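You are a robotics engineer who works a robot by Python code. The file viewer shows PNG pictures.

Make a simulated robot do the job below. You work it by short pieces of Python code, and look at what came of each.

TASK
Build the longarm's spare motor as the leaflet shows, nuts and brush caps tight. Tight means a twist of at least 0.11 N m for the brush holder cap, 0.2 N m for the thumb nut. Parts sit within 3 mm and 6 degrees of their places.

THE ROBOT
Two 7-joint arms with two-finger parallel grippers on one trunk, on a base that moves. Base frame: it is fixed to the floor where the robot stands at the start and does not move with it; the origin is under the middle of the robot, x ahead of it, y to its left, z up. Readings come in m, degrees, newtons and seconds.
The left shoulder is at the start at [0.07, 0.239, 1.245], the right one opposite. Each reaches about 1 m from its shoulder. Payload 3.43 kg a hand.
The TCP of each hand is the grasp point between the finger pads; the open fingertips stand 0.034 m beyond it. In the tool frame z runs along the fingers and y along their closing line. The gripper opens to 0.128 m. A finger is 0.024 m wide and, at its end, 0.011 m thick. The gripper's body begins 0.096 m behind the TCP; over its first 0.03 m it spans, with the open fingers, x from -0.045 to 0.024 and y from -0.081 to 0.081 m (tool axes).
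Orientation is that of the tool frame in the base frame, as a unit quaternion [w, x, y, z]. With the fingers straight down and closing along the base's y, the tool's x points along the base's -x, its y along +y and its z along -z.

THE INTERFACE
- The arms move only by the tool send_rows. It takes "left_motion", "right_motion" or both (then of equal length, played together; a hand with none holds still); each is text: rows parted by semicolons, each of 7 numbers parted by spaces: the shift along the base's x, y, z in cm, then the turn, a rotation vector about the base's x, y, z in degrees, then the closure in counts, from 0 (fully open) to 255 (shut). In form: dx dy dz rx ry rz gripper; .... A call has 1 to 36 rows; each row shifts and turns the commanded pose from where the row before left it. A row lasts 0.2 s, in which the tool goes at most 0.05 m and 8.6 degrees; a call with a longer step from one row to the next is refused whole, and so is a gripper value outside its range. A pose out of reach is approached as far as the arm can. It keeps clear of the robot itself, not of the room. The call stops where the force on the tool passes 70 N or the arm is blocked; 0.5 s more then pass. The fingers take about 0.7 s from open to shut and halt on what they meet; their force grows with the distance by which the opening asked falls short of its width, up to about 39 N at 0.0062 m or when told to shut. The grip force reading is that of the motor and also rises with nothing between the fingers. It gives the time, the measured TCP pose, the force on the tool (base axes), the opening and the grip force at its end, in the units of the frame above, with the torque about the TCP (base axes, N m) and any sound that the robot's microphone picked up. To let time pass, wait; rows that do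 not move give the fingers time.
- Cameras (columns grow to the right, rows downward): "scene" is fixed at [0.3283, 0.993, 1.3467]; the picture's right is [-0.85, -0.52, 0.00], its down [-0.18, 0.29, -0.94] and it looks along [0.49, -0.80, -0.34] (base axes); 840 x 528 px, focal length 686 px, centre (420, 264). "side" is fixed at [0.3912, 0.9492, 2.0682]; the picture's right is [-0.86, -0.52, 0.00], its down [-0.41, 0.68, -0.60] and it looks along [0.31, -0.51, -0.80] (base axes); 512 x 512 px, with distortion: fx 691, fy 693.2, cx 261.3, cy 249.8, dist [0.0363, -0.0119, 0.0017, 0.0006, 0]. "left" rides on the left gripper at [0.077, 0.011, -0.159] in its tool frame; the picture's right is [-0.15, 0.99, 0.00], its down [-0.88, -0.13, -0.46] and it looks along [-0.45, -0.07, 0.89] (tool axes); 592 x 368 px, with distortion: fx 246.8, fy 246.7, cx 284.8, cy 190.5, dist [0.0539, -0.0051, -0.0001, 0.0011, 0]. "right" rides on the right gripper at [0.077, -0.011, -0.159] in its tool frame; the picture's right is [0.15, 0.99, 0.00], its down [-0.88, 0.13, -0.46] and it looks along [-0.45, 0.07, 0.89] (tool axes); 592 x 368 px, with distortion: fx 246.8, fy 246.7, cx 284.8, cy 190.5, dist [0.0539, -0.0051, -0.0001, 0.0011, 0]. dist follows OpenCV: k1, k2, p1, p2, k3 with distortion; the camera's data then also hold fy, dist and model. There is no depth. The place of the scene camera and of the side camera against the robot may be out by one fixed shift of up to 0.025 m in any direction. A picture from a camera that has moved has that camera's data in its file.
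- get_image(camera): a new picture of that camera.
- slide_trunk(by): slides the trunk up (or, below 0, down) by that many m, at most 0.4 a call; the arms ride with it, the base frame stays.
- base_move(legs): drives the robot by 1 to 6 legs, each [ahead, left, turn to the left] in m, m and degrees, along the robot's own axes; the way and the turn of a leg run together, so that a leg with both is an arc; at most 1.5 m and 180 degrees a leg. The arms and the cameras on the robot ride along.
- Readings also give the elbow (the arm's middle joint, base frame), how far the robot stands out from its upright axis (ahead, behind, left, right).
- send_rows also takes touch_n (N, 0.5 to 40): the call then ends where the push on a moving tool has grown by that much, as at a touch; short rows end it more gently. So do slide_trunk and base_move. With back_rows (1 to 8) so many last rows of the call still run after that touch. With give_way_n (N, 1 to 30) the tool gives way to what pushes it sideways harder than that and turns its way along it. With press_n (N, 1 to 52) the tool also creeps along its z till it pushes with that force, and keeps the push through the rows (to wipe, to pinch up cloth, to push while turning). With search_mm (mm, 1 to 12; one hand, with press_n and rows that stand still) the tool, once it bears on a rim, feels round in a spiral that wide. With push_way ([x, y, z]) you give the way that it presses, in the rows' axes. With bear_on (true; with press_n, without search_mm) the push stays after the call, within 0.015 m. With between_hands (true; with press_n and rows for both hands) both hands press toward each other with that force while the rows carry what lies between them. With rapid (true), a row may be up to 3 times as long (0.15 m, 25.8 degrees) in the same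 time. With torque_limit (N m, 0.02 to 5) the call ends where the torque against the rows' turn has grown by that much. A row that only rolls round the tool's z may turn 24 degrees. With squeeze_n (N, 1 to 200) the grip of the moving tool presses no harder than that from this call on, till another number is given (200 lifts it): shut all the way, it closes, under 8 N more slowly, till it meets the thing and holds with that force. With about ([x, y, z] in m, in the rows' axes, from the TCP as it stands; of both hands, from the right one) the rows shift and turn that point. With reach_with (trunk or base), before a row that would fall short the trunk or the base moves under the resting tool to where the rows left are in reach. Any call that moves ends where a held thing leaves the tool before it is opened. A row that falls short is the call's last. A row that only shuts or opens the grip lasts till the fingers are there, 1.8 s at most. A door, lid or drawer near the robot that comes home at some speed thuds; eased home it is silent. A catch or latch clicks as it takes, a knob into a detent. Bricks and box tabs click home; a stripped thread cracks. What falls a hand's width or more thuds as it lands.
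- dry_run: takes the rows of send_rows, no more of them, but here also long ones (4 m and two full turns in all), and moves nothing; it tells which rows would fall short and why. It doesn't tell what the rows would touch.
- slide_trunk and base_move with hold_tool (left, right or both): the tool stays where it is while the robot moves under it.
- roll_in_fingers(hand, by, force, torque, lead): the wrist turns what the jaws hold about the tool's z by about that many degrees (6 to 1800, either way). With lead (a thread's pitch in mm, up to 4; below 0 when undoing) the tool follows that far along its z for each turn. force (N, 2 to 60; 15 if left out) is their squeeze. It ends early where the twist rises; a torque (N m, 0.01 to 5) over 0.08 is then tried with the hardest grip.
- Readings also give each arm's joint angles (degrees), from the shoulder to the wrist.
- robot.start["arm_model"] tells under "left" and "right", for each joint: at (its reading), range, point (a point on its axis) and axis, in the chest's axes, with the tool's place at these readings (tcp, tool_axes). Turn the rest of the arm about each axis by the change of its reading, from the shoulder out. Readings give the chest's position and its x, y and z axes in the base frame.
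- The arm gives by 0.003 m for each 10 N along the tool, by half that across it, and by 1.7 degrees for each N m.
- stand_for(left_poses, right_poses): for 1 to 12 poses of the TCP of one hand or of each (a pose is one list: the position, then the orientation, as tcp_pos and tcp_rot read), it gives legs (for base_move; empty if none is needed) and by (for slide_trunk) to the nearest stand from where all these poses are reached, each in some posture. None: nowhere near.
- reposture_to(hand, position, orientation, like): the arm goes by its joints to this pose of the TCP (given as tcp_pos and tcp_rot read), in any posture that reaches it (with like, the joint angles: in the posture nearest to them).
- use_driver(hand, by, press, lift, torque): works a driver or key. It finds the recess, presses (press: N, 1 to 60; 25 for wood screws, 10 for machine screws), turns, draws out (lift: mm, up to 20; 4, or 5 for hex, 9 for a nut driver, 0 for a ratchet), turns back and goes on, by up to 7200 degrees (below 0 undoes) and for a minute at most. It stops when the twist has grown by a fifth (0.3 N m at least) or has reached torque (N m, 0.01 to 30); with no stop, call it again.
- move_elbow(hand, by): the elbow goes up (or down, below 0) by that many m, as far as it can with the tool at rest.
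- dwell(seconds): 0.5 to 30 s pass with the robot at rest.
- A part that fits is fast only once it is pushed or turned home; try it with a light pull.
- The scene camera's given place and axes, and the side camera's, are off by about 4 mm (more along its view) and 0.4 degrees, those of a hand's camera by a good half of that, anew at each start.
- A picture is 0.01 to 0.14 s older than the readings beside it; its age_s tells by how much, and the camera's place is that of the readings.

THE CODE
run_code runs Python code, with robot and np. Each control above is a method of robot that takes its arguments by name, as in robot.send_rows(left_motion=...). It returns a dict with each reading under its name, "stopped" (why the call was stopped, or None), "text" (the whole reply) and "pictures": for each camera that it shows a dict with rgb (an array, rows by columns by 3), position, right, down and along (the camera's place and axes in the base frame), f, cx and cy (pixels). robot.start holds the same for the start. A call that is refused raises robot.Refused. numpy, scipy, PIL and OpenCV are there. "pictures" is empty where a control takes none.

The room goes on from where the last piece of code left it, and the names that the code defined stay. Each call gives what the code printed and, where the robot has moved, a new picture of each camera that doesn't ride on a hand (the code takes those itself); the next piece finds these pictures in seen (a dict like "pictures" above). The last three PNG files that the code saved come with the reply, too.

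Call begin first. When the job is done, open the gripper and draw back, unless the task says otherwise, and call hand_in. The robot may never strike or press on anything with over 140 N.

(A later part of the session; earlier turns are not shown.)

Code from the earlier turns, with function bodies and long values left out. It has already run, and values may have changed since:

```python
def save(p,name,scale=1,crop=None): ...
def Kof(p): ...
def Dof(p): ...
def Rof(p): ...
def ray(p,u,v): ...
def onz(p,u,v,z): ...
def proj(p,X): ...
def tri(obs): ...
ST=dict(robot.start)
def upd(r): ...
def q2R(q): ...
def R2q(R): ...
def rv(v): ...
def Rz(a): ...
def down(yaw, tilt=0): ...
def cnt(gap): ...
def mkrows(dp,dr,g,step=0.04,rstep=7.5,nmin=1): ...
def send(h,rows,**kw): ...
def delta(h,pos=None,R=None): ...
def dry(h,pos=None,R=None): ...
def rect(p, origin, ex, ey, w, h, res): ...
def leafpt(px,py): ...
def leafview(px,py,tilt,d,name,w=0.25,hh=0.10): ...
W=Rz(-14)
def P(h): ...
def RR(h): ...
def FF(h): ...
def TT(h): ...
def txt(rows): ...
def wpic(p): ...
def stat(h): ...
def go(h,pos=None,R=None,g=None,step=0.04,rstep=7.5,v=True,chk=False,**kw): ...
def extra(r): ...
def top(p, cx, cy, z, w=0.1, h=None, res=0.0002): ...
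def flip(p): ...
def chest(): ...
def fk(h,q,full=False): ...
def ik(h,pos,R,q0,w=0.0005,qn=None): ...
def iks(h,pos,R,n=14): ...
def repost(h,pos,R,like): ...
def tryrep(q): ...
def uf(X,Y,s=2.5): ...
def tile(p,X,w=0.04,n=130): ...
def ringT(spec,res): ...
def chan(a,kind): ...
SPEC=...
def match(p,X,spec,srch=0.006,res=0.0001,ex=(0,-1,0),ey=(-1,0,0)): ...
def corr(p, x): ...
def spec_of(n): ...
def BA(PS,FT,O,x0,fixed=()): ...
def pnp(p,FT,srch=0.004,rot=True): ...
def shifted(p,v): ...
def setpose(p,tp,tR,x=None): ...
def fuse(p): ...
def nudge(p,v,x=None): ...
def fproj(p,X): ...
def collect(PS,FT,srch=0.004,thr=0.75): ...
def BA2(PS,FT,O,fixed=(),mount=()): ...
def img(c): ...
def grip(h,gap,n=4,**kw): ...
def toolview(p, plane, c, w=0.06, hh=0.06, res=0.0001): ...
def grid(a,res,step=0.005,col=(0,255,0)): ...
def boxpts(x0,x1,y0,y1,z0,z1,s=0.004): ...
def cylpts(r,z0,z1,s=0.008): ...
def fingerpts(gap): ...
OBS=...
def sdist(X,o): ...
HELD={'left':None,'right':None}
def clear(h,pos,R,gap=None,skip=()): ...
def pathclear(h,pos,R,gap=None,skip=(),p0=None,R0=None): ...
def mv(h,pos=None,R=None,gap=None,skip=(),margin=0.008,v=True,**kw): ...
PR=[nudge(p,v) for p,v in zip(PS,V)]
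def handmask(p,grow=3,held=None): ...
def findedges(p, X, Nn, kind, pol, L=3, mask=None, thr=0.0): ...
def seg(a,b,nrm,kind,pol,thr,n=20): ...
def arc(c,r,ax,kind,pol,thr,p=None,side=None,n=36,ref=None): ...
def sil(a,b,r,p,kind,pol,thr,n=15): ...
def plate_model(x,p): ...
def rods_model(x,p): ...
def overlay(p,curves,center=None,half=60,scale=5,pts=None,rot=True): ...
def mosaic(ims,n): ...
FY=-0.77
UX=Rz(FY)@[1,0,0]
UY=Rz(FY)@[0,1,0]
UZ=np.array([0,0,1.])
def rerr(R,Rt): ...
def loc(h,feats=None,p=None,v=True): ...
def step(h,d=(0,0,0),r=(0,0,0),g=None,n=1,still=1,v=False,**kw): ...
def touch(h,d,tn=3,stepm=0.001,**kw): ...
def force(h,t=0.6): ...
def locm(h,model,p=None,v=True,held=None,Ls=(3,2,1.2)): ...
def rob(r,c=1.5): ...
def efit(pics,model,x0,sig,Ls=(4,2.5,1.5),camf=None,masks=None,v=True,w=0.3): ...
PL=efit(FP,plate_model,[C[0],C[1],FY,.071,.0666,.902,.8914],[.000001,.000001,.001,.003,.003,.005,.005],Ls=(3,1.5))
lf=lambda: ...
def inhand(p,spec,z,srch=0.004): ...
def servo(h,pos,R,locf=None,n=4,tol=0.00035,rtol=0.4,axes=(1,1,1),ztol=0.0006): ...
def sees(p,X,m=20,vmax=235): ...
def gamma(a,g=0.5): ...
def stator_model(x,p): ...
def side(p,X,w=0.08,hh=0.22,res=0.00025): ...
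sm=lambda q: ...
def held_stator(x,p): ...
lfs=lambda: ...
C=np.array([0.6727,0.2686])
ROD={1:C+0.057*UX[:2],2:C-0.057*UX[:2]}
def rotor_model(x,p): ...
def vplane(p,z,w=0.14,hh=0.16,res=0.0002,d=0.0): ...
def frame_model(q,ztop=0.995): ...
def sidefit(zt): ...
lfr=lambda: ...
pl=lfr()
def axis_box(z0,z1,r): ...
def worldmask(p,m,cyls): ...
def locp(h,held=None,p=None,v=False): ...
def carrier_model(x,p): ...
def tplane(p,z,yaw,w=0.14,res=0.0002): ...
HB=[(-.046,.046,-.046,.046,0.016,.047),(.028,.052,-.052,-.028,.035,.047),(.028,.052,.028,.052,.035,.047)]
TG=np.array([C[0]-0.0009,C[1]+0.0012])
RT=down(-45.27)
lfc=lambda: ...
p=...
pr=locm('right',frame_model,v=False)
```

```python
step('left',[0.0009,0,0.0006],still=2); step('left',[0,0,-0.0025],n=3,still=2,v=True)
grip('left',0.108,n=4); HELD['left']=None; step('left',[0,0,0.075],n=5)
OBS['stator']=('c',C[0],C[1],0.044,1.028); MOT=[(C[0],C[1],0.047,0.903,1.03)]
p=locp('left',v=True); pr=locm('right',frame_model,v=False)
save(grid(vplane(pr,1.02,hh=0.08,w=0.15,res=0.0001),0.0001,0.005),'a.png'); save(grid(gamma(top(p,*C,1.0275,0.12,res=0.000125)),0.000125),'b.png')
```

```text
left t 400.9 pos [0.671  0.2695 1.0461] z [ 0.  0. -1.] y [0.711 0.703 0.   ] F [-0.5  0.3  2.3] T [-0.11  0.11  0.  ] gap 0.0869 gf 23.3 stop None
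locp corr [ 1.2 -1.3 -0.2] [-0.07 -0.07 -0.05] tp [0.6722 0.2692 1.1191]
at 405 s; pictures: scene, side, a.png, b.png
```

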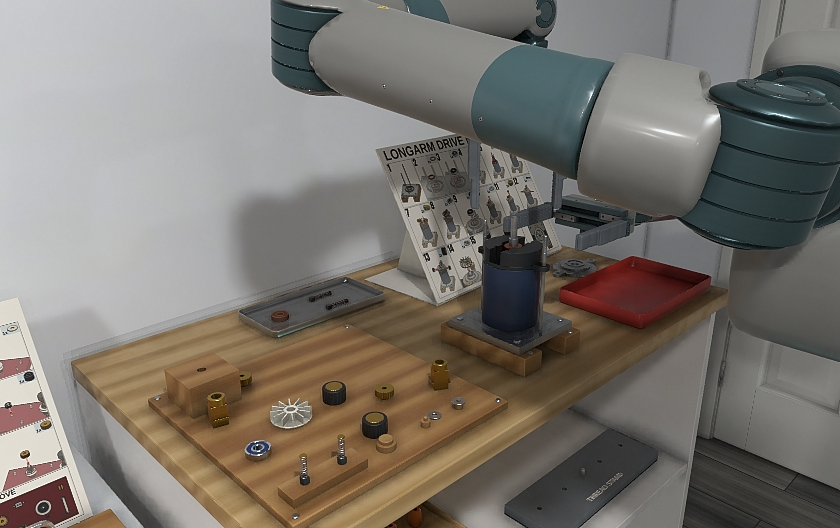

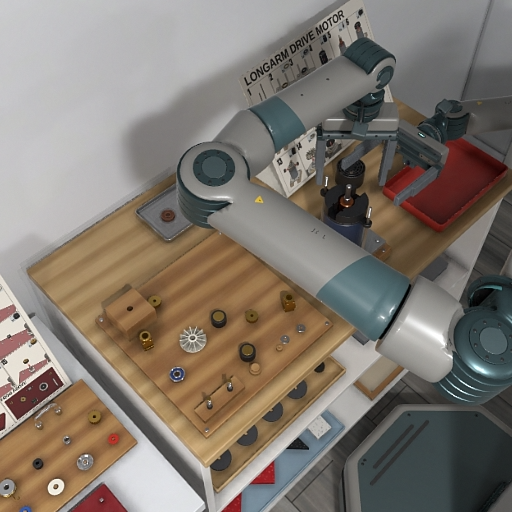

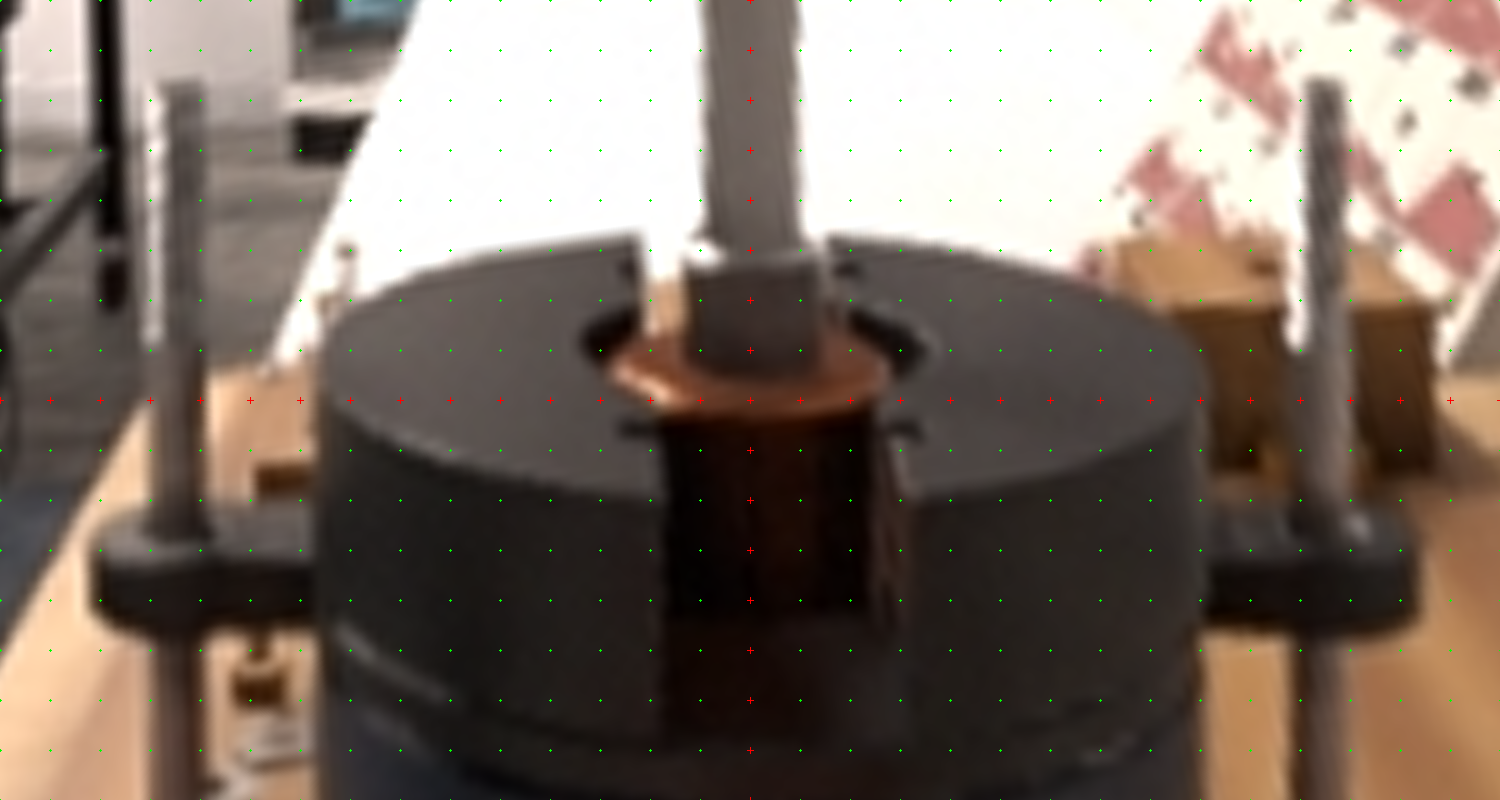

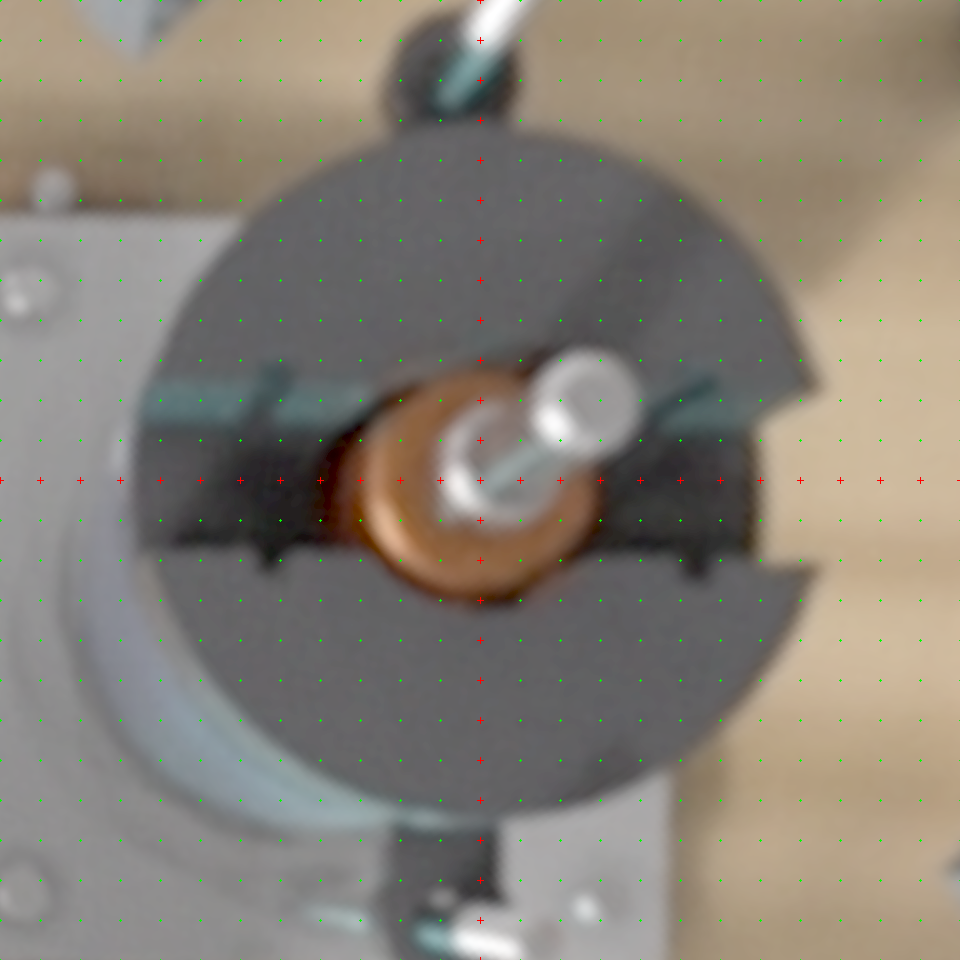

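```python
mv('left',[0.70,0.45,1.12],down(0),gap=0.06,v=False)
HV={'R':[],'L':[]}
def look(h,X,yaw,tl,d=0.205,off=0.05,gap=None,v=False):
    R=down(yaw,tl); tp=np.array(X)-R@np.array([off,0,d-0.159]); mv(h,tp,R,gap=gap,v=False); return loc(h,v=v)
for yaw,tl in[(0,0),(-90,0),(-90,45)]:
    try: HV['R'].append(look('left',[0.644,0.459,0.895],yaw,tl,d=0.225,off=0.045))
    except Exception as e: print(e)
mv('left',[0.70,0.55,1.05],down(0),v=False)
for yaw,tl in[(0,0),(0,40),(-90,0),(60,0)]:
    try: HV['L'].append(look('left',[0.777,0.718,0.895],yaw,tl,d=0.235,off=0.045))
    except Exception as e: print(e)
save(mosaic([overlay(p,[],[0.644,0.459,0.892],32,7) for p in HV['R']]+[overlay(p,[],[0.777,0.718,0.892],32,7) for p in HV['L']],4),'a.png')
```

```text
at 429 s; pictures: scene, side, a.png
```

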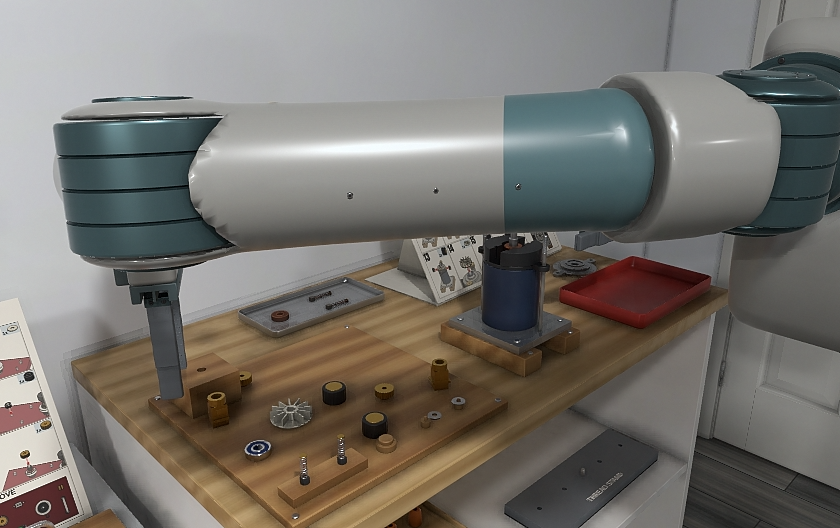

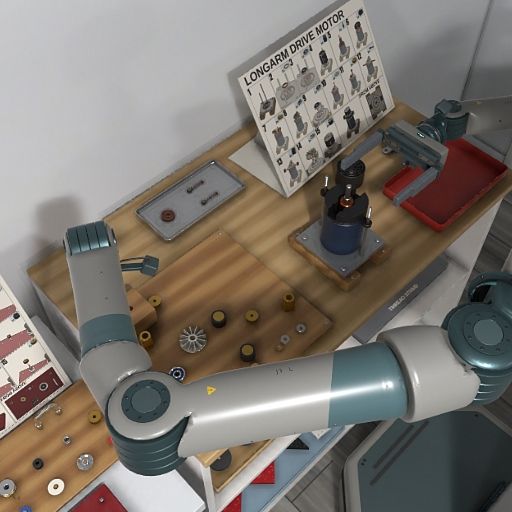

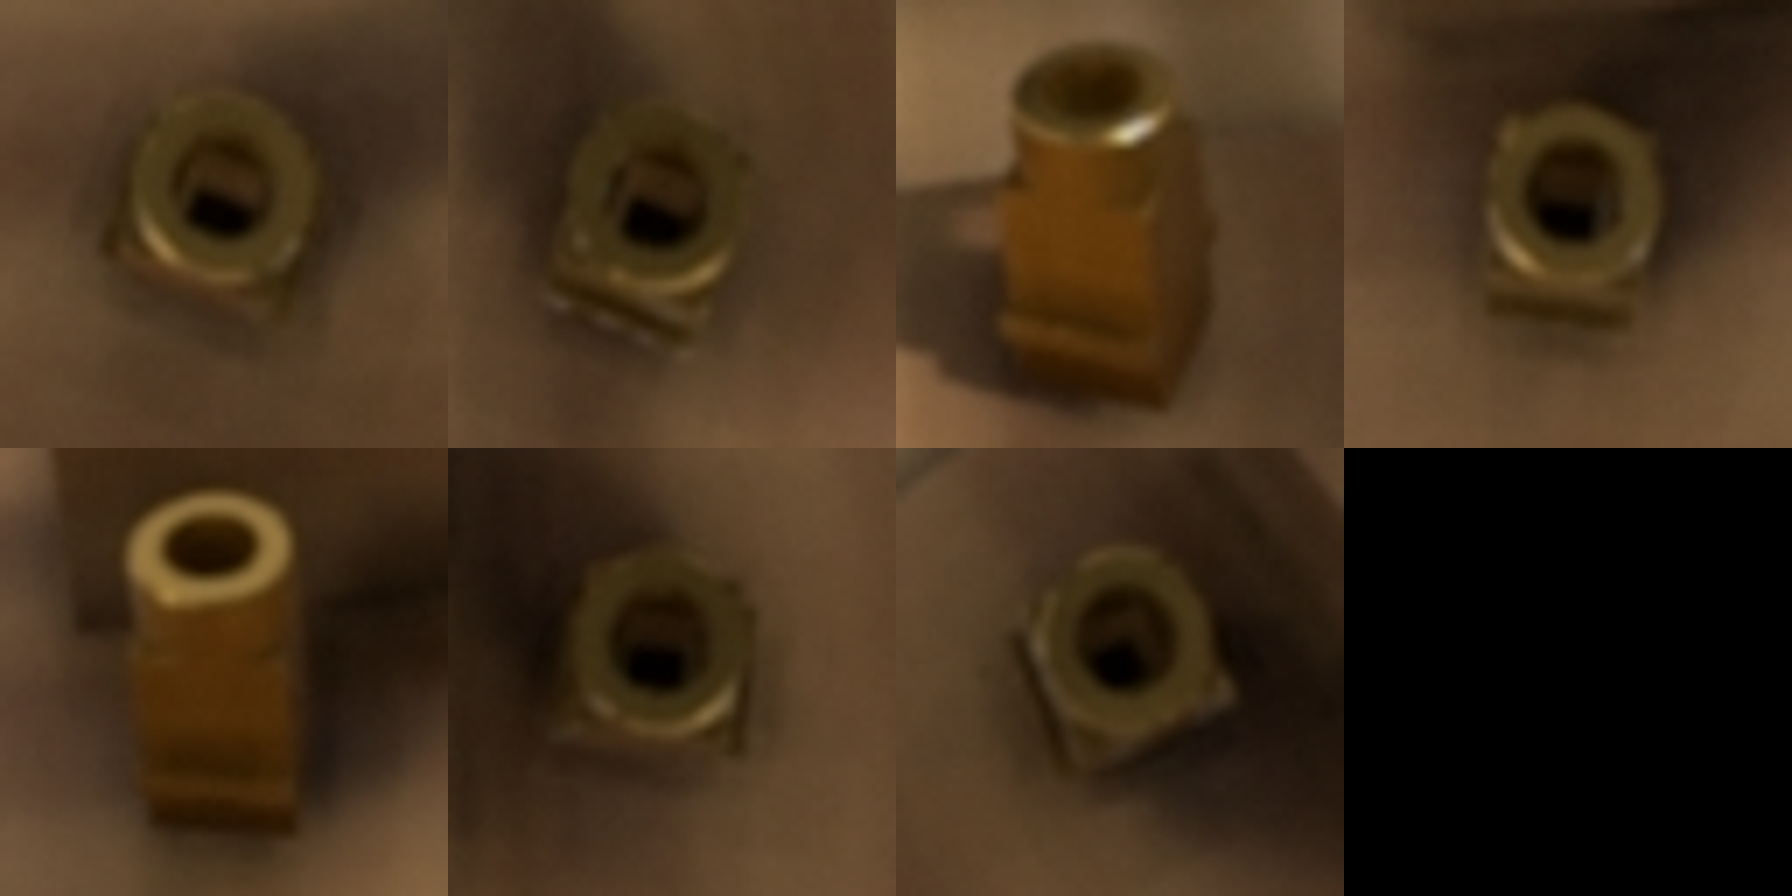

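```python
SPEC['neck']=('lum',[(0,.0056,0),(.0056,.0095,1)])
HP={}
HP['R']=tri([(HV['R'][0],*(fproj(HV['R'][0],[0.644,0.459,0.892])[0].astype(int)-32+(448-np.array([224,187]))/7-.5)),(HV['R'][1],*(fproj(HV['R'][1],[0.644,0.459,0.892])[0].astype(int)-32+(448-np.array([660-448,198]))/7-.5)),(HV['R'][2],*(fproj(HV['R'][2],[0.644,0.459,0.892])[0].astype(int)-32+(448-np.array([1096-896,90]))/7-.5))])
HP['L']=tri([(HV['L'][i],*(fproj(HV['L'][i],[0.777,0.718,0.892])[0].astype(int)-32+(448-np.array(a))/7-.5)) for i,a in enumerate([(1574-1344,192),(210,546-448),(660-448,640-448),(1124-896,636-448)])])
print(HP)
def boost(a):
    a=a.astype(np.float32); lo=np.percentile(a,1); hi=np.percentile(a,99.5); return (255*np.clip((a-lo)/(hi-lo),0,1)**0.8).astype(np.uint8)
ims=[]
for k,idx in(('R',(0,1)),('L',(0,2))):
    X=HP[k][0]
    for i in idx:
        for z in (X[2],0.882): ims.append(grid(boost(top(HV[k][i],X[0],X[1],z,0.04,res=0.0001)),0.0001))
save(mosaic(ims,4),'a.png')
def face(p,X,nrm,off,w=0.04,hh=0.05,res=0.0001):
    nrm=np.array(nrm,float); ex=np.cross(UZ,nrm); Y=np.array([X[0],X[1],0.8915])+nrm*off
    return rect(p,Y-ex*w/2+UZ*hh/2,ex,-UZ,w+res*.01,hh+res*.01,res)
save(mosaic([grid(boost(face(HV['R'][2],HP['R'][0],Rz(-20)@[0,1,0],0.01)),0.0001),grid(boost(face(HV['L'][1],HP['L'][0],Rz(-10)@[-1,0,0],0.01)),0.0001)],2),'b.png',1.5)
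```

```text
{'R': (array([0.6446, 0.4587, 0.9097]), [0.0002, 0.0003, 0.0001]), 'L': (array([0.778 , 0.7175, 0.9107]), [0.0007, 0.0002, 0.0004, 0.001])}
at 429 s; pictures: a.png, b.png
```

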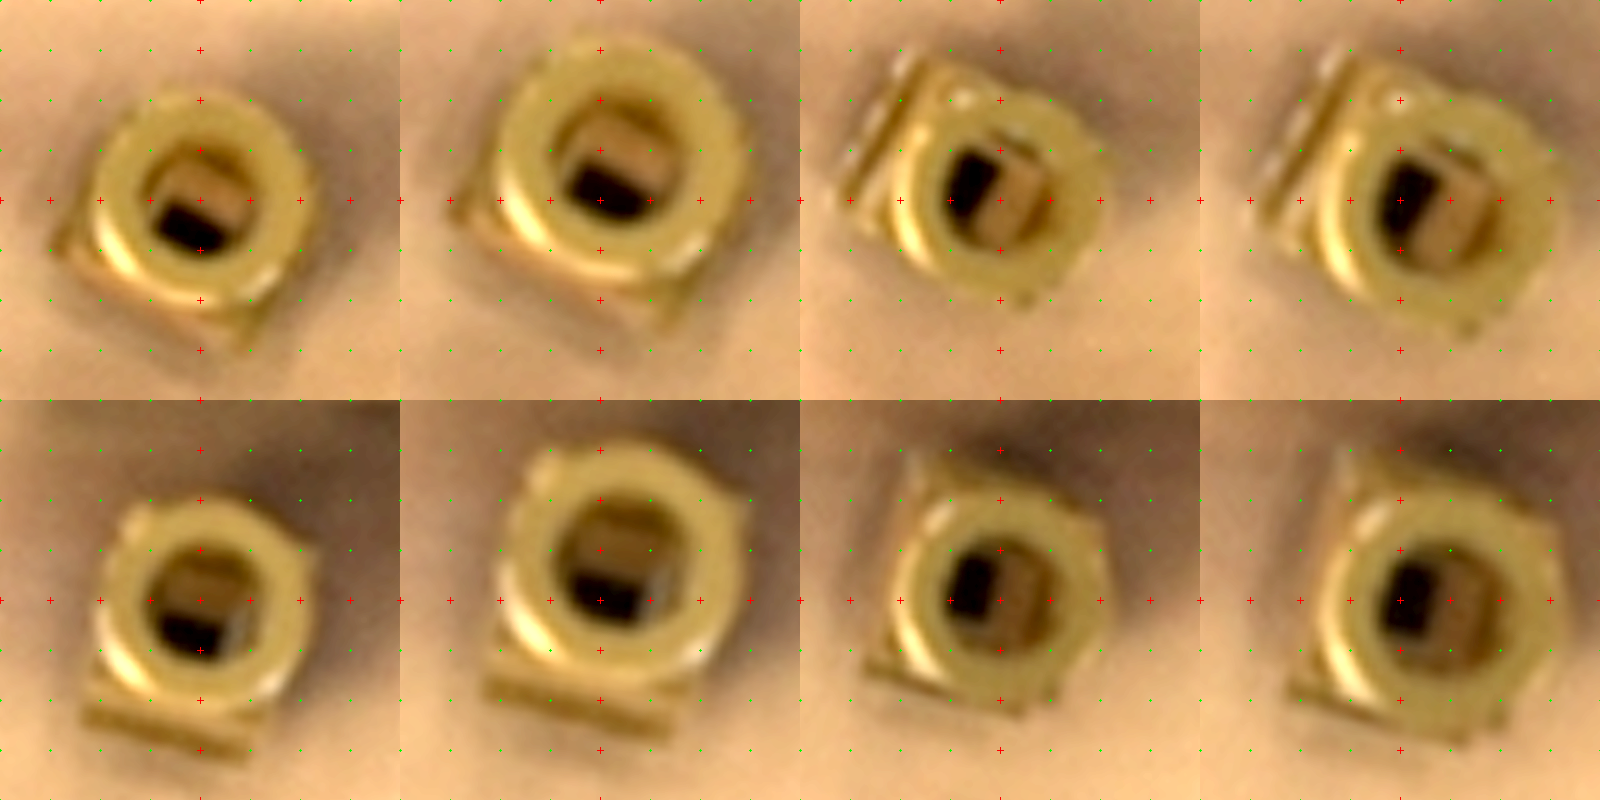

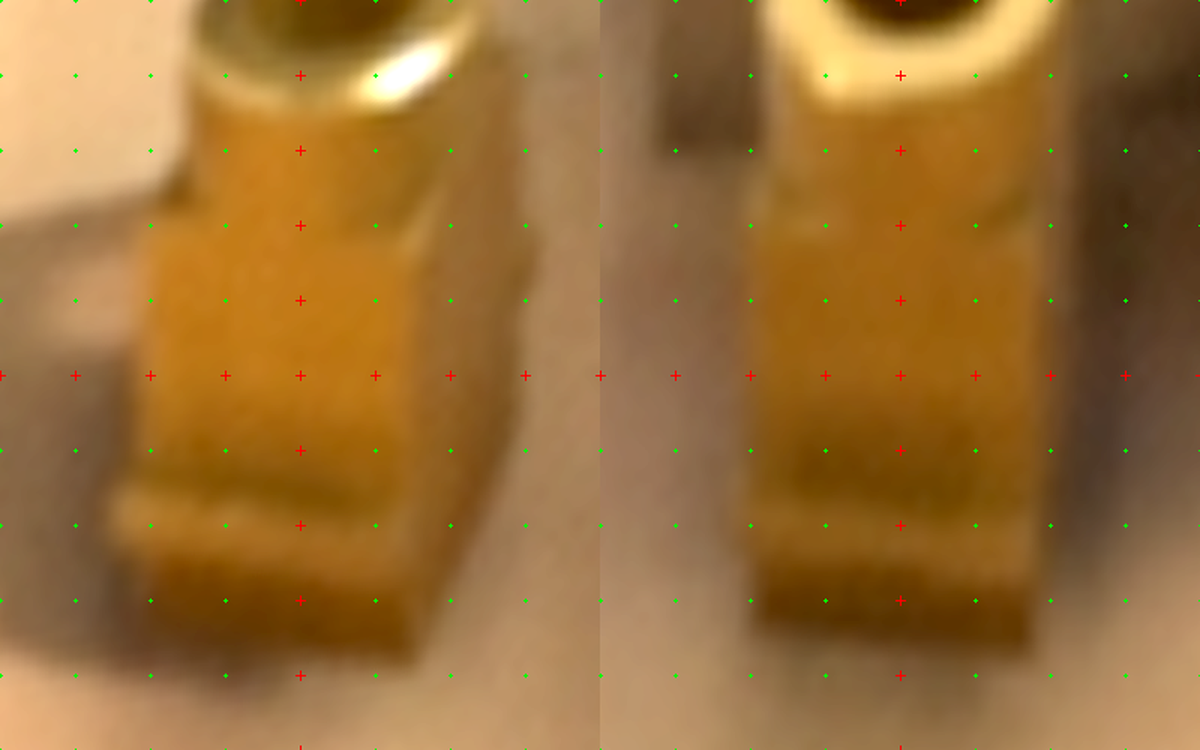

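```python
def holder_rib(x,p):
    # x: cx,cy,yaw of rib normal, half width over ribs, half depth, rib z
    R=Rz(x[2]); n=R@[1,0,0]; t=R@[0,1,0]; c=np.array([x[0],x[1],0]); out=[]
    for nn,tt,d,l,rib in((n,t,0.0098,x[4],1),(-n,t,0.0098,x[4],1),(t,n,x[4],0.0098,0),(-t,n,x[4],0.0098,0)):
        v=(p['position']-c-nn*d); sl=(v@nn)/(p['position'][2]-0.88)
        if sl>0.3: m=c+nn*d+UZ*0.8718; out.append(seg(m-tt*l*.8,m+tt*l*.8,nn,'rgb',0,0.05,12))
        elif rib and sl>0.02: m=c+nn*x[3]+UZ*x[5]; out.append(seg(m-tt*l*.8,m+tt*l*.8,nn,'rgb',0,0.04,12))
    return out
for k,y0 in(('R',62.5),('L',-13.5)):
    X=HP[k][0]; ps=HV[k]+[p for p in PR if sees(p,X,10) and np.linalg.norm(p['position']-X)<0.33]
    x=efit(ps,holder_rib,[X[0],X[1],y0,.0125,.0092,.881],[.0004,.0004,3,.001,.001,.001],Ls=(1.5,1.2))
mv('left',[0.72,0.72,1.25],down(0),v=False)
q,e,er,el=ik('left',np.array([0.72,0.72,1.3]),down(20),[125,60,-115,110,-65,95,-110]); print(q,e,er,ST['left_joint angles'])
try: repost('left',[0.72,0.72,1.3],down(20),q)
except robot.Refused as e: print(e)
save(grid(top(HV['L'][0],0.81,0.71,0.912,0.12,res=0.0002),0.0002,0.01),'a.png')
```

```text
efit n 201 inl 0.78 x [ 0.6444  0.4584 60.5526  0.0126  0.0093  0.8855] sd [0.0003 0.0002 0.305  0.0001 0.0004 0.0004]
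efit n 94 inl 0.8 x [  0.7789   0.7172 -16.2076   0.0131   0.0097   0.8834] sd [0.0001 0.0004 0.4032 0.0001 0.0004 0.0007]
[ 135.5   58.8 -110.5   92.4  -66.2  108.1 -126.9] 0.0 0.0 [119.8, 63.5, -93.1, 98.8, 107.3, -110.9, 38.3]
left t 438.0 pos [0.7204 0.7198 1.2992] z [ 0.  0. -1.] y [-0.343  0.939  0.   ] F [-0.9  0.2  0.1] T [ 0.   -0.01  0.01] gap 0.0603 gf 0.2 stop None
[143.5, 57.2, -121.7, 92.9, -62.5, 103.8, -128.8]
at 438 s; pictures: scene, side, a.png
```

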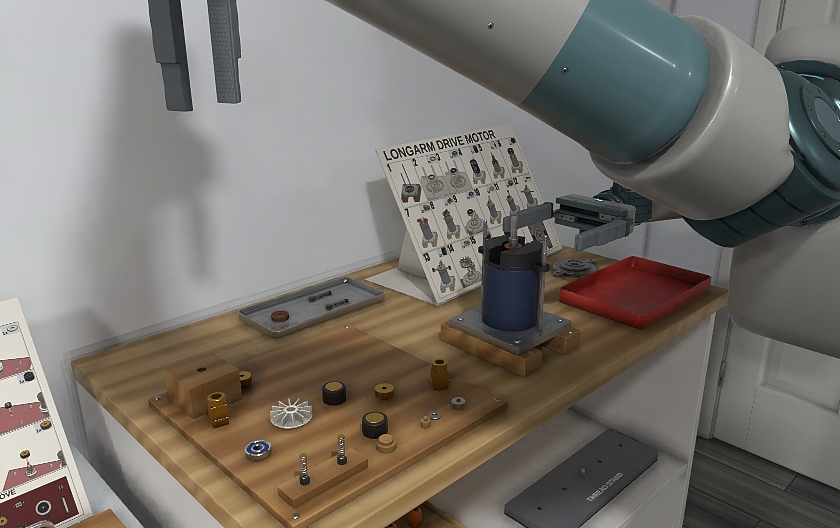

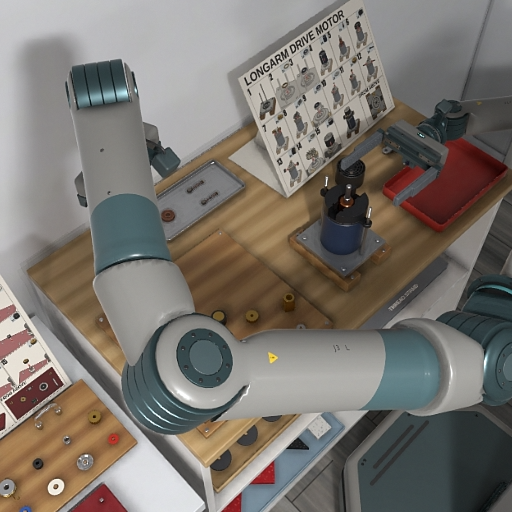

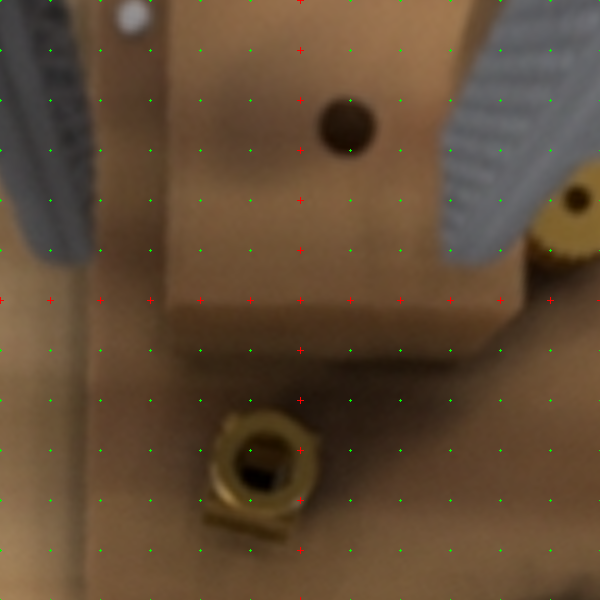

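```python
OBS['rblock']=('b',0.808,0.879,0.666,0.737,0.914); OBS['holderL']=('c',0.778,0.7175,0.011,0.910); OBS['holderR']=('c',0.6446,0.4586,0.011,0.910)
X=np.array([0.7782,0.7174,0.910])
mv('left',[X[0],X[1],1.05],down(75),gap=0.028,v=False); mv('left',[X[0],X[1],0.956],down(75),v=False,margin=0.005); print(ST['left_joint angles'])
def neckfit(p,X,z):
    m=lambda x,q:[arc([x[0],x[1],z],0.0057,UZ,'lum',-1,0.02),arc([x[0],x[1],z-.0003],0.0108,UZ,'rgb',0,0.04,q,'far')]
    return efit([p],m,X[:2],[.002,.002],Ls=(2.5,1.5))
p=img('left'); x=neckfit(p,X,0.910); print(x-p['tp'][:2])
save(grid(boost(top(p,*p['tp'][:2],0.910,0.06,res=0.0001)),0.0001),'a.png')
```

```text
[106.0, 60.1, -121.9, 98.2, -84.4, 71.0, -70.2]
efit n 66 inl 0.47 x [0.7788 0.7166] sd [0.0001 0.0001]
[ 0.0018 -0.0019]
at 442 s; pictures: scene, side, a.png
```

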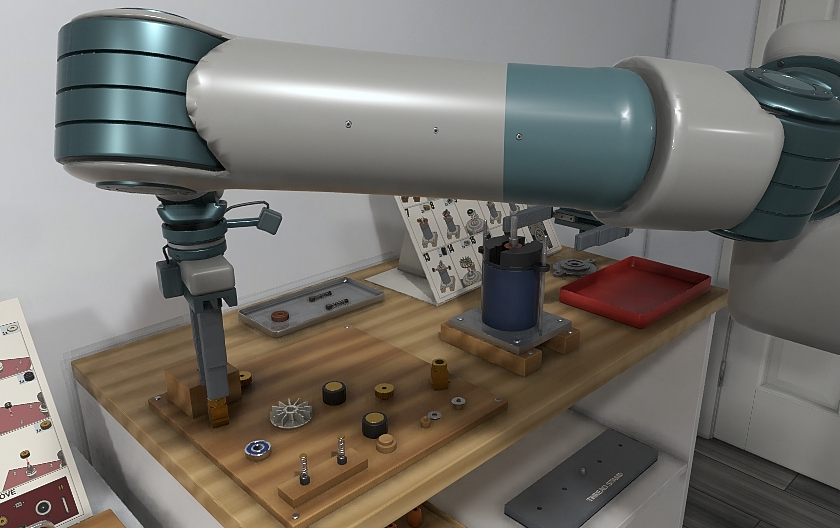

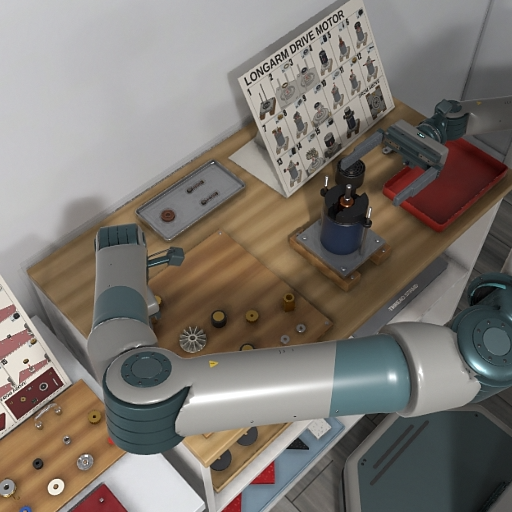

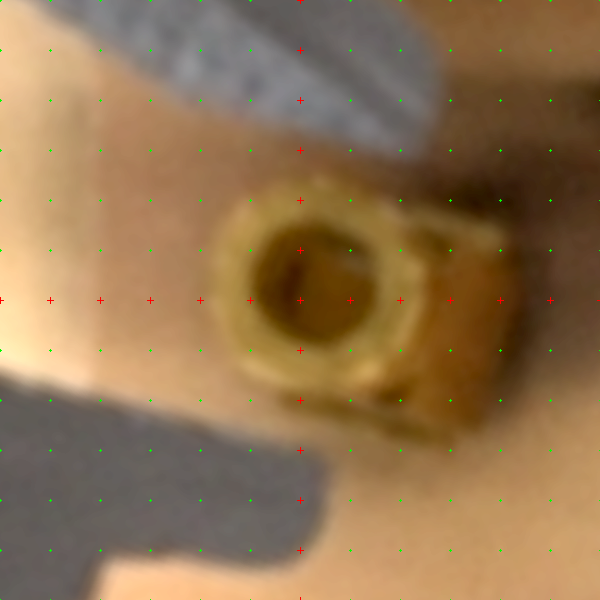

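```python
SPEC['neck']=('lum',[(0,.0062,0),(.0062,.0098,1)])
def rel(h,spec,X,srch=0.004):
    # picture re-based so that the feature lies at X
    p=img(h); Y,s=match(p,np.array(X,float),SPEC[spec] if isinstance(spec,str) else spec,srch)
    assert Y is not None and s>0.55,s
    return nudge(p,np.r_[np.array(X)-Y,0,0,0])
p=servo('left',[X[0],X[1],0.949],down(75),lambda:rel('left','neck',X))
touch('left',[0,0,0.9355-p['tp'][2]],4,0.001)
p=servo('left',[X[0],X[1],0.9355],down(75),lambda:rel('left','neck',X),n=2,tol=0.0005)
grip('left',0,n=6,squeeze_n=30); stat('left'); pg=img('left'); print(pg['tp'],rerr(pg['tR'],down(75)))
step('left',[0,0,0.06],n=8,v=True); OBS.pop('holderL')
p=img('left'); zN=pg['tp'][2]-0.910; oh=inhand(p,SPEC['neck'],zN)
save(np.hstack([grid(boost(toolview(p,'z',[0,0,z],0.05,0.06)),0.0001) for z in(zN,zN+0.01,zN+0.038)]),'a.png')
```

```text
servo 0 err mm [ 1.7  -1.64 -6.88] deg [ 0.16 -0.07  0.03]
 servo 3 err mm [ 0.08 -0.09  0.25] deg [0.25 0.03 0.12]
left t 446.9 pos [0.7796 0.7179 0.9375] z [-0.    -0.003 -1.   ] y [-0.966  0.26  -0.001] F [-0.2 -0.  -0.4] T [-0.02  0.   -0.01] gap 0.0282 gf 0.1 stop None
 servo 0 err mm [-0.12 -0.2  -1.43] deg [ 0.19 -0.03  0.03]
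 servo 2 err mm [-0.19 -0.92  0.83] deg [0.21 0.02 0.05]
left t 450.0 pos [0.7777 0.7175 0.9339] z [-0.003 -0.003 -1.   ] y [-0.966  0.26   0.002] F [-0.8  0.1  0.4] T [ 0.01  0.02 -0.01] gap 0.0199 gf 27.4 stop None
[0.7779 0.7176 0.9345] [ 0.2029 -0.1725  0.0296]
left t 452.1 pos [0.7785 0.7167 0.9959] z [-0.    -0.003 -1.   ] y [-0.966  0.26  -0.001] F [-0.3  0.5 -0.5] T [ 0.02 -0.03 -0.03] gap 0.0199 gf 26.8 stop None
in hand [ 1.3   0.3  24.48] 0.74
at 452 s; pictures: scene, side, a.png
```

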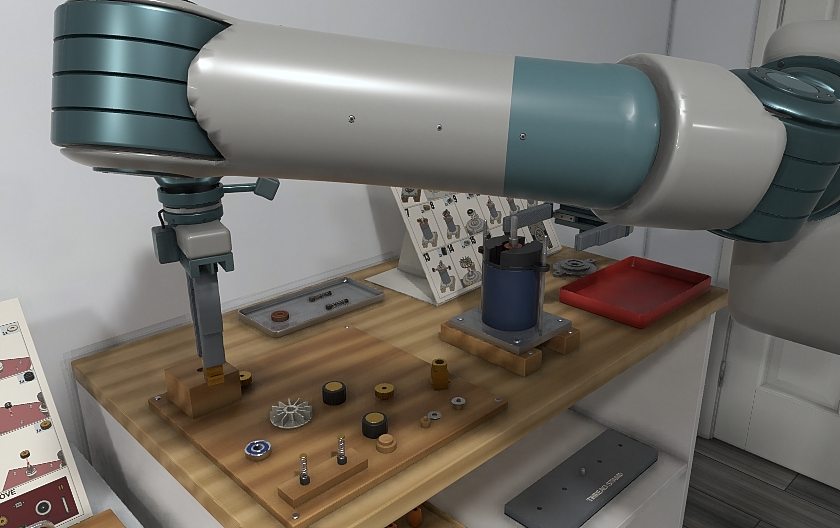

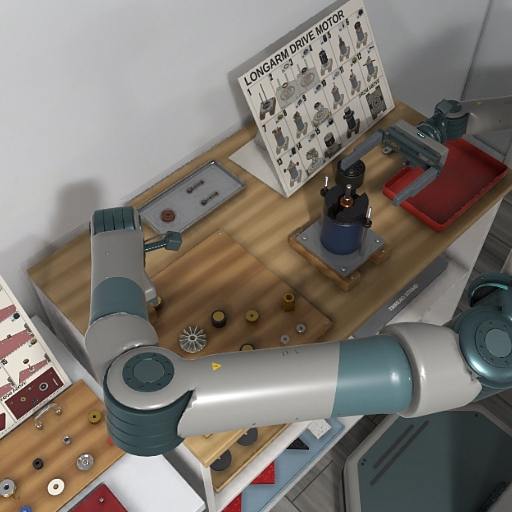

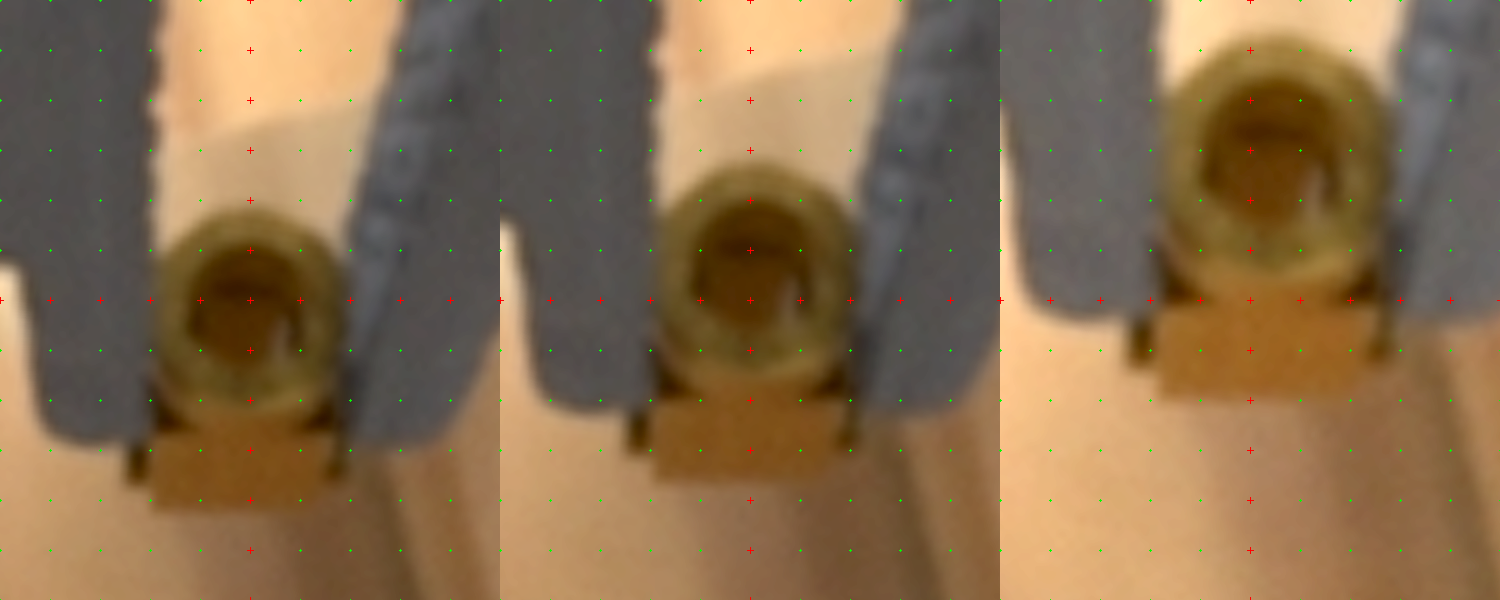

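```python
HELD['left']=boxpts(-.009,.011,-.013,.013,.024,.063)
LH=down(90+FY,-90)
mv('right',[0.672,0.12,1.12],down(-90,-50),v=False); mv('right',[C[0]+0.011,C[1]-0.04,1.115],down(-90+FY),v=False)
mv('left',[0.72,0.60,1.10],down(85,-40),v=False); print(ST['left_joint angles'])
def slot(side,r,z,dx=0.0): return np.array([*C,z])+UY*side*r+UX*dx
mv('left',slot(1,0.13,1.06),LH,v=False); print(ST['left_joint angles'],W.T@ST['left_elbow'])
mv('left',slot(1,0.0782,1.0435),LH,margin=0.003)
pr=locp('right',v=True); pl=img('left')
def ptop(p,r,z,side=1,w=0.07,hh=0.05,res=0.00007):
    X=slot(side,r,z); return rect(p,X+UY*w/2+UX*hh/2,-UY,-UX,w+res*.01,hh+res*.01,res)
save(np.vstack([grid(gamma(ptop(pr,0.0262,z),0.7),0.00007,0.005) for z in(1.0265,1.0535)]),'a.png'); save(overlay(pl,[],slot(1,0.03,1.03),60,7,rot=False),'b.png')
```

```text
[109.9, 69.8, -109.5, 104.4, -46.8, 70.2, -69.3]
[66.5, 62.6, -90.7, 115.8, 0.4, 37.8, -114.6] [0.4661 0.8838 1.1554]
Traceback (most recent call last):
  File "code74", line 8, in <module>
    mv('left',slot(1,0.0782,1.0435),LH,margin=0.003)
    ~~^^^^^^^^^^^^^^^^^^^^^^^^^^^^^^^^^^^^^^^^^^^^^^
  File "code30", line 43, in mv
    if c[0][0]<margin: raise Exception('clearance %s'%c)
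                       ^^^^^^^^^^^^^^^^^^^^^^^^^^^^^^^^^
Exception: clearance [(0.0013, 'comm'), (0.0037, 'stator'), (0.0103, 'shaft'), (0.0436, 'rod1')]
at 461 s; pictures: scene, side
```

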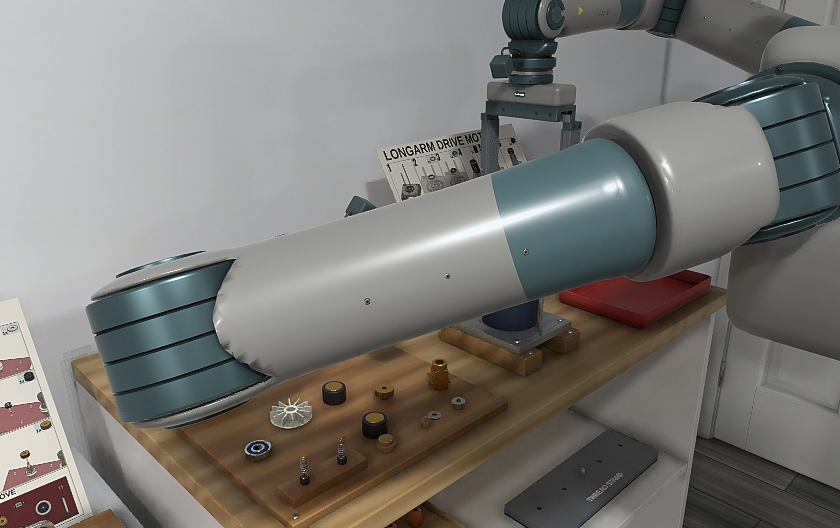

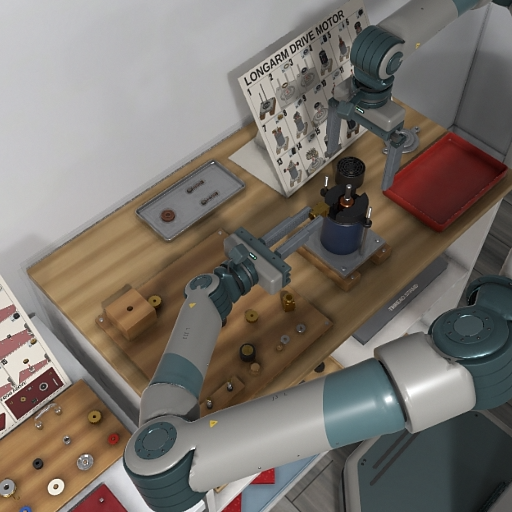

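```python
OBS['comm']=('c',C[0],C[1],0.0075,1.036)
mv('left',slot(1,0.0782,1.0435),LH,margin=0.003)
pr=locp('right',v=True); pl=img('left')
def ptop(p,r,z,side=1,w=0.07,hh=0.05,res=0.00007):
    X=slot(side,r,z); return rect(p,X+UY*w/2+UX*hh/2,-UY,-UX,w+res*.01,hh+res*.01,res)
save(np.vstack([grid(gamma(ptop(pr,0.0262,z),0.7),0.00007,0.005) for z in(1.0265,1.0535)]),'a.png'); save(overlay(pl,[],slot(1,0.03,1.03),60,7,rot=False),'b.png')
```

```text
left t 461.8 pos [0.6738 0.3463 1.0446] z [-0.012 -1.    -0.008] y [-1.     0.012  0.001] F [ 0.2  0.5 -1. ] T [0.04 0.01 0.01] gap 0.0199 gf 26.4 stop None
locp corr [0.3 0.1 0.3] [ 0.03 -0.01 -0.  ] tp [0.6838 0.2291 1.1151]
at 462 s; pictures: scene, side, a.png, b.png
```

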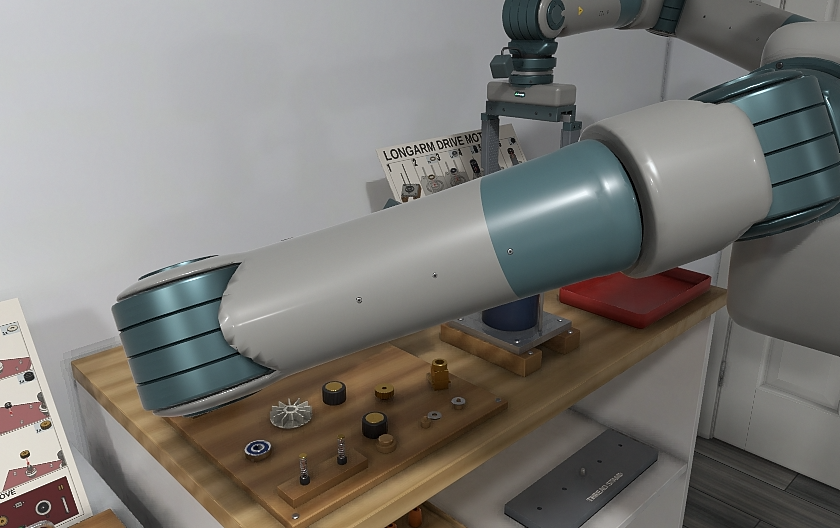

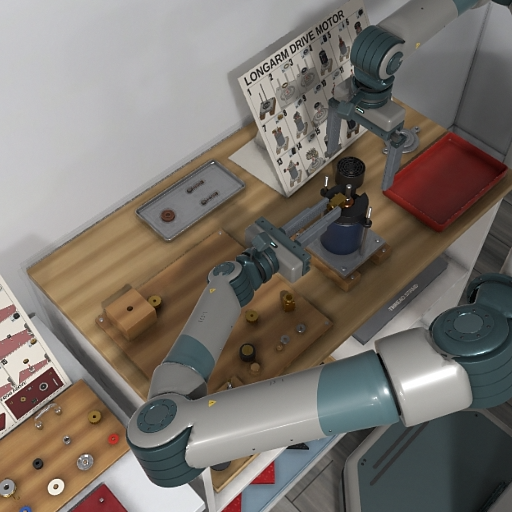

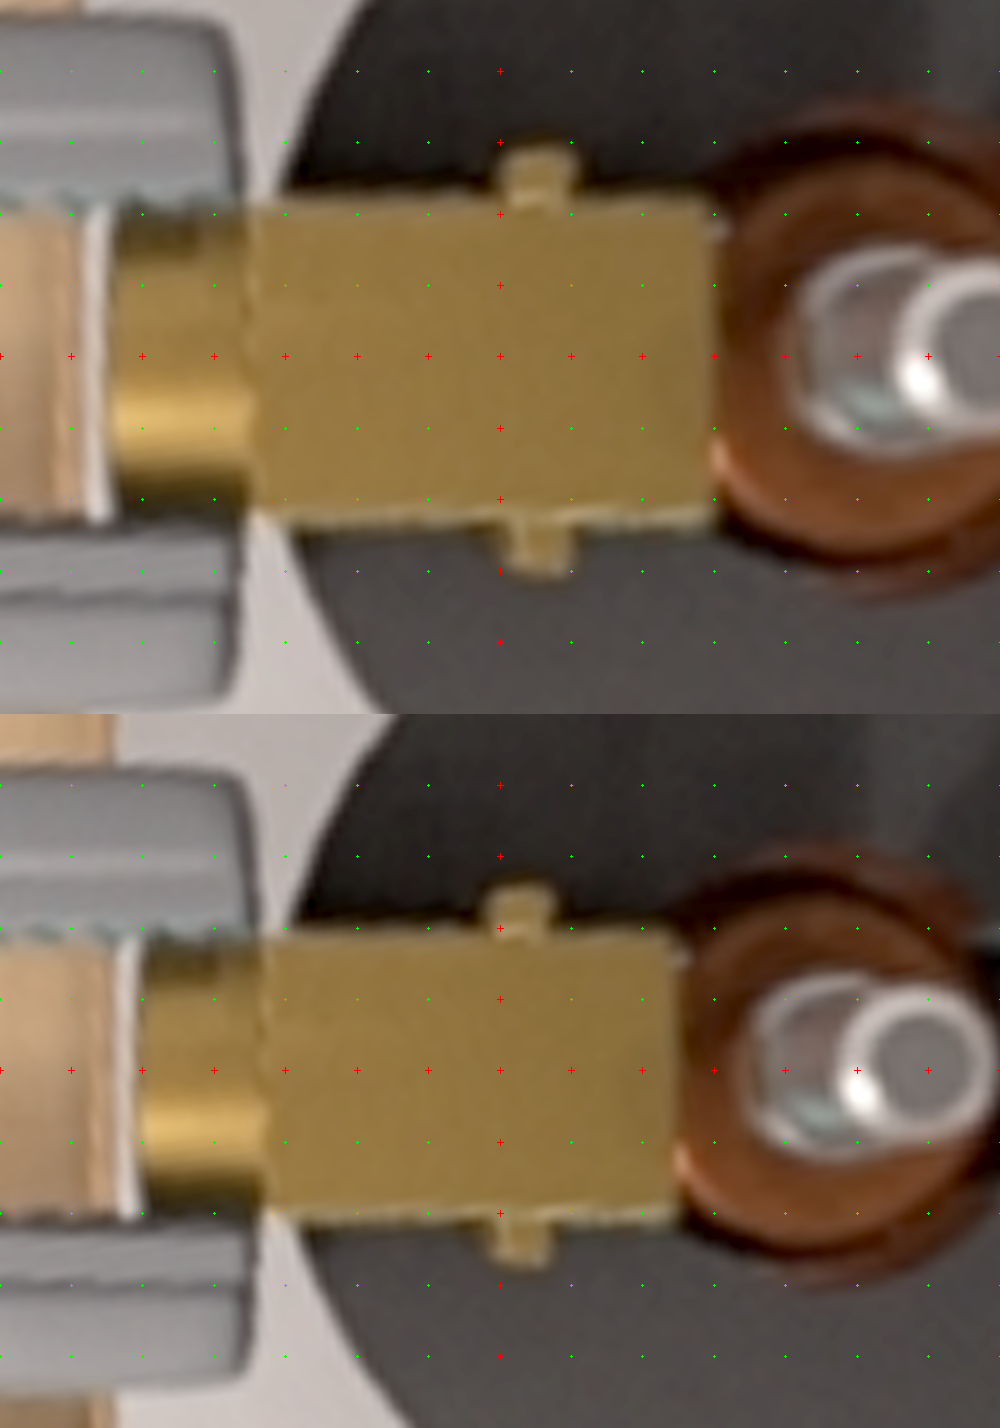

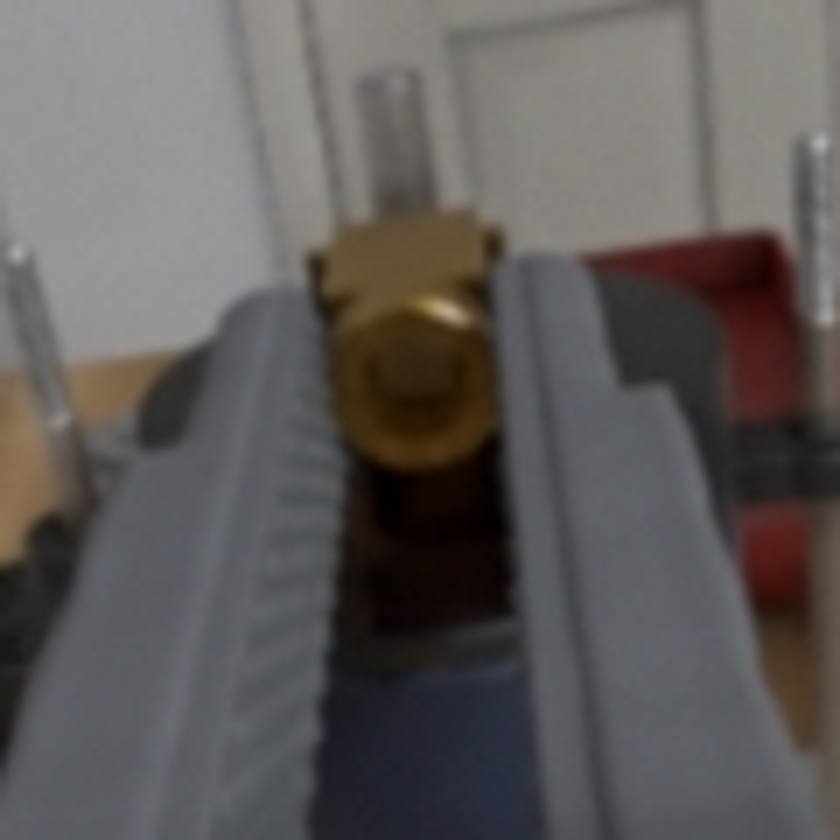

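```python
def same(h,ref):
    p=img(h); return setpose(p,ref['tp'],ref['tR'])
step('left',UY*0.045,n=3); p0=same('right',pr)
X=slot(1,0,1.0265); a=rect(p0,X+UY*0.05+UX*0.025,-UY,-UX,0.1,0.05,0.0000625)
save(grid(boost(gamma(a,0.6)),0.0000625,0.005),'a.png')
```

```text
at 463 s; pictures: scene, side, a.png
```

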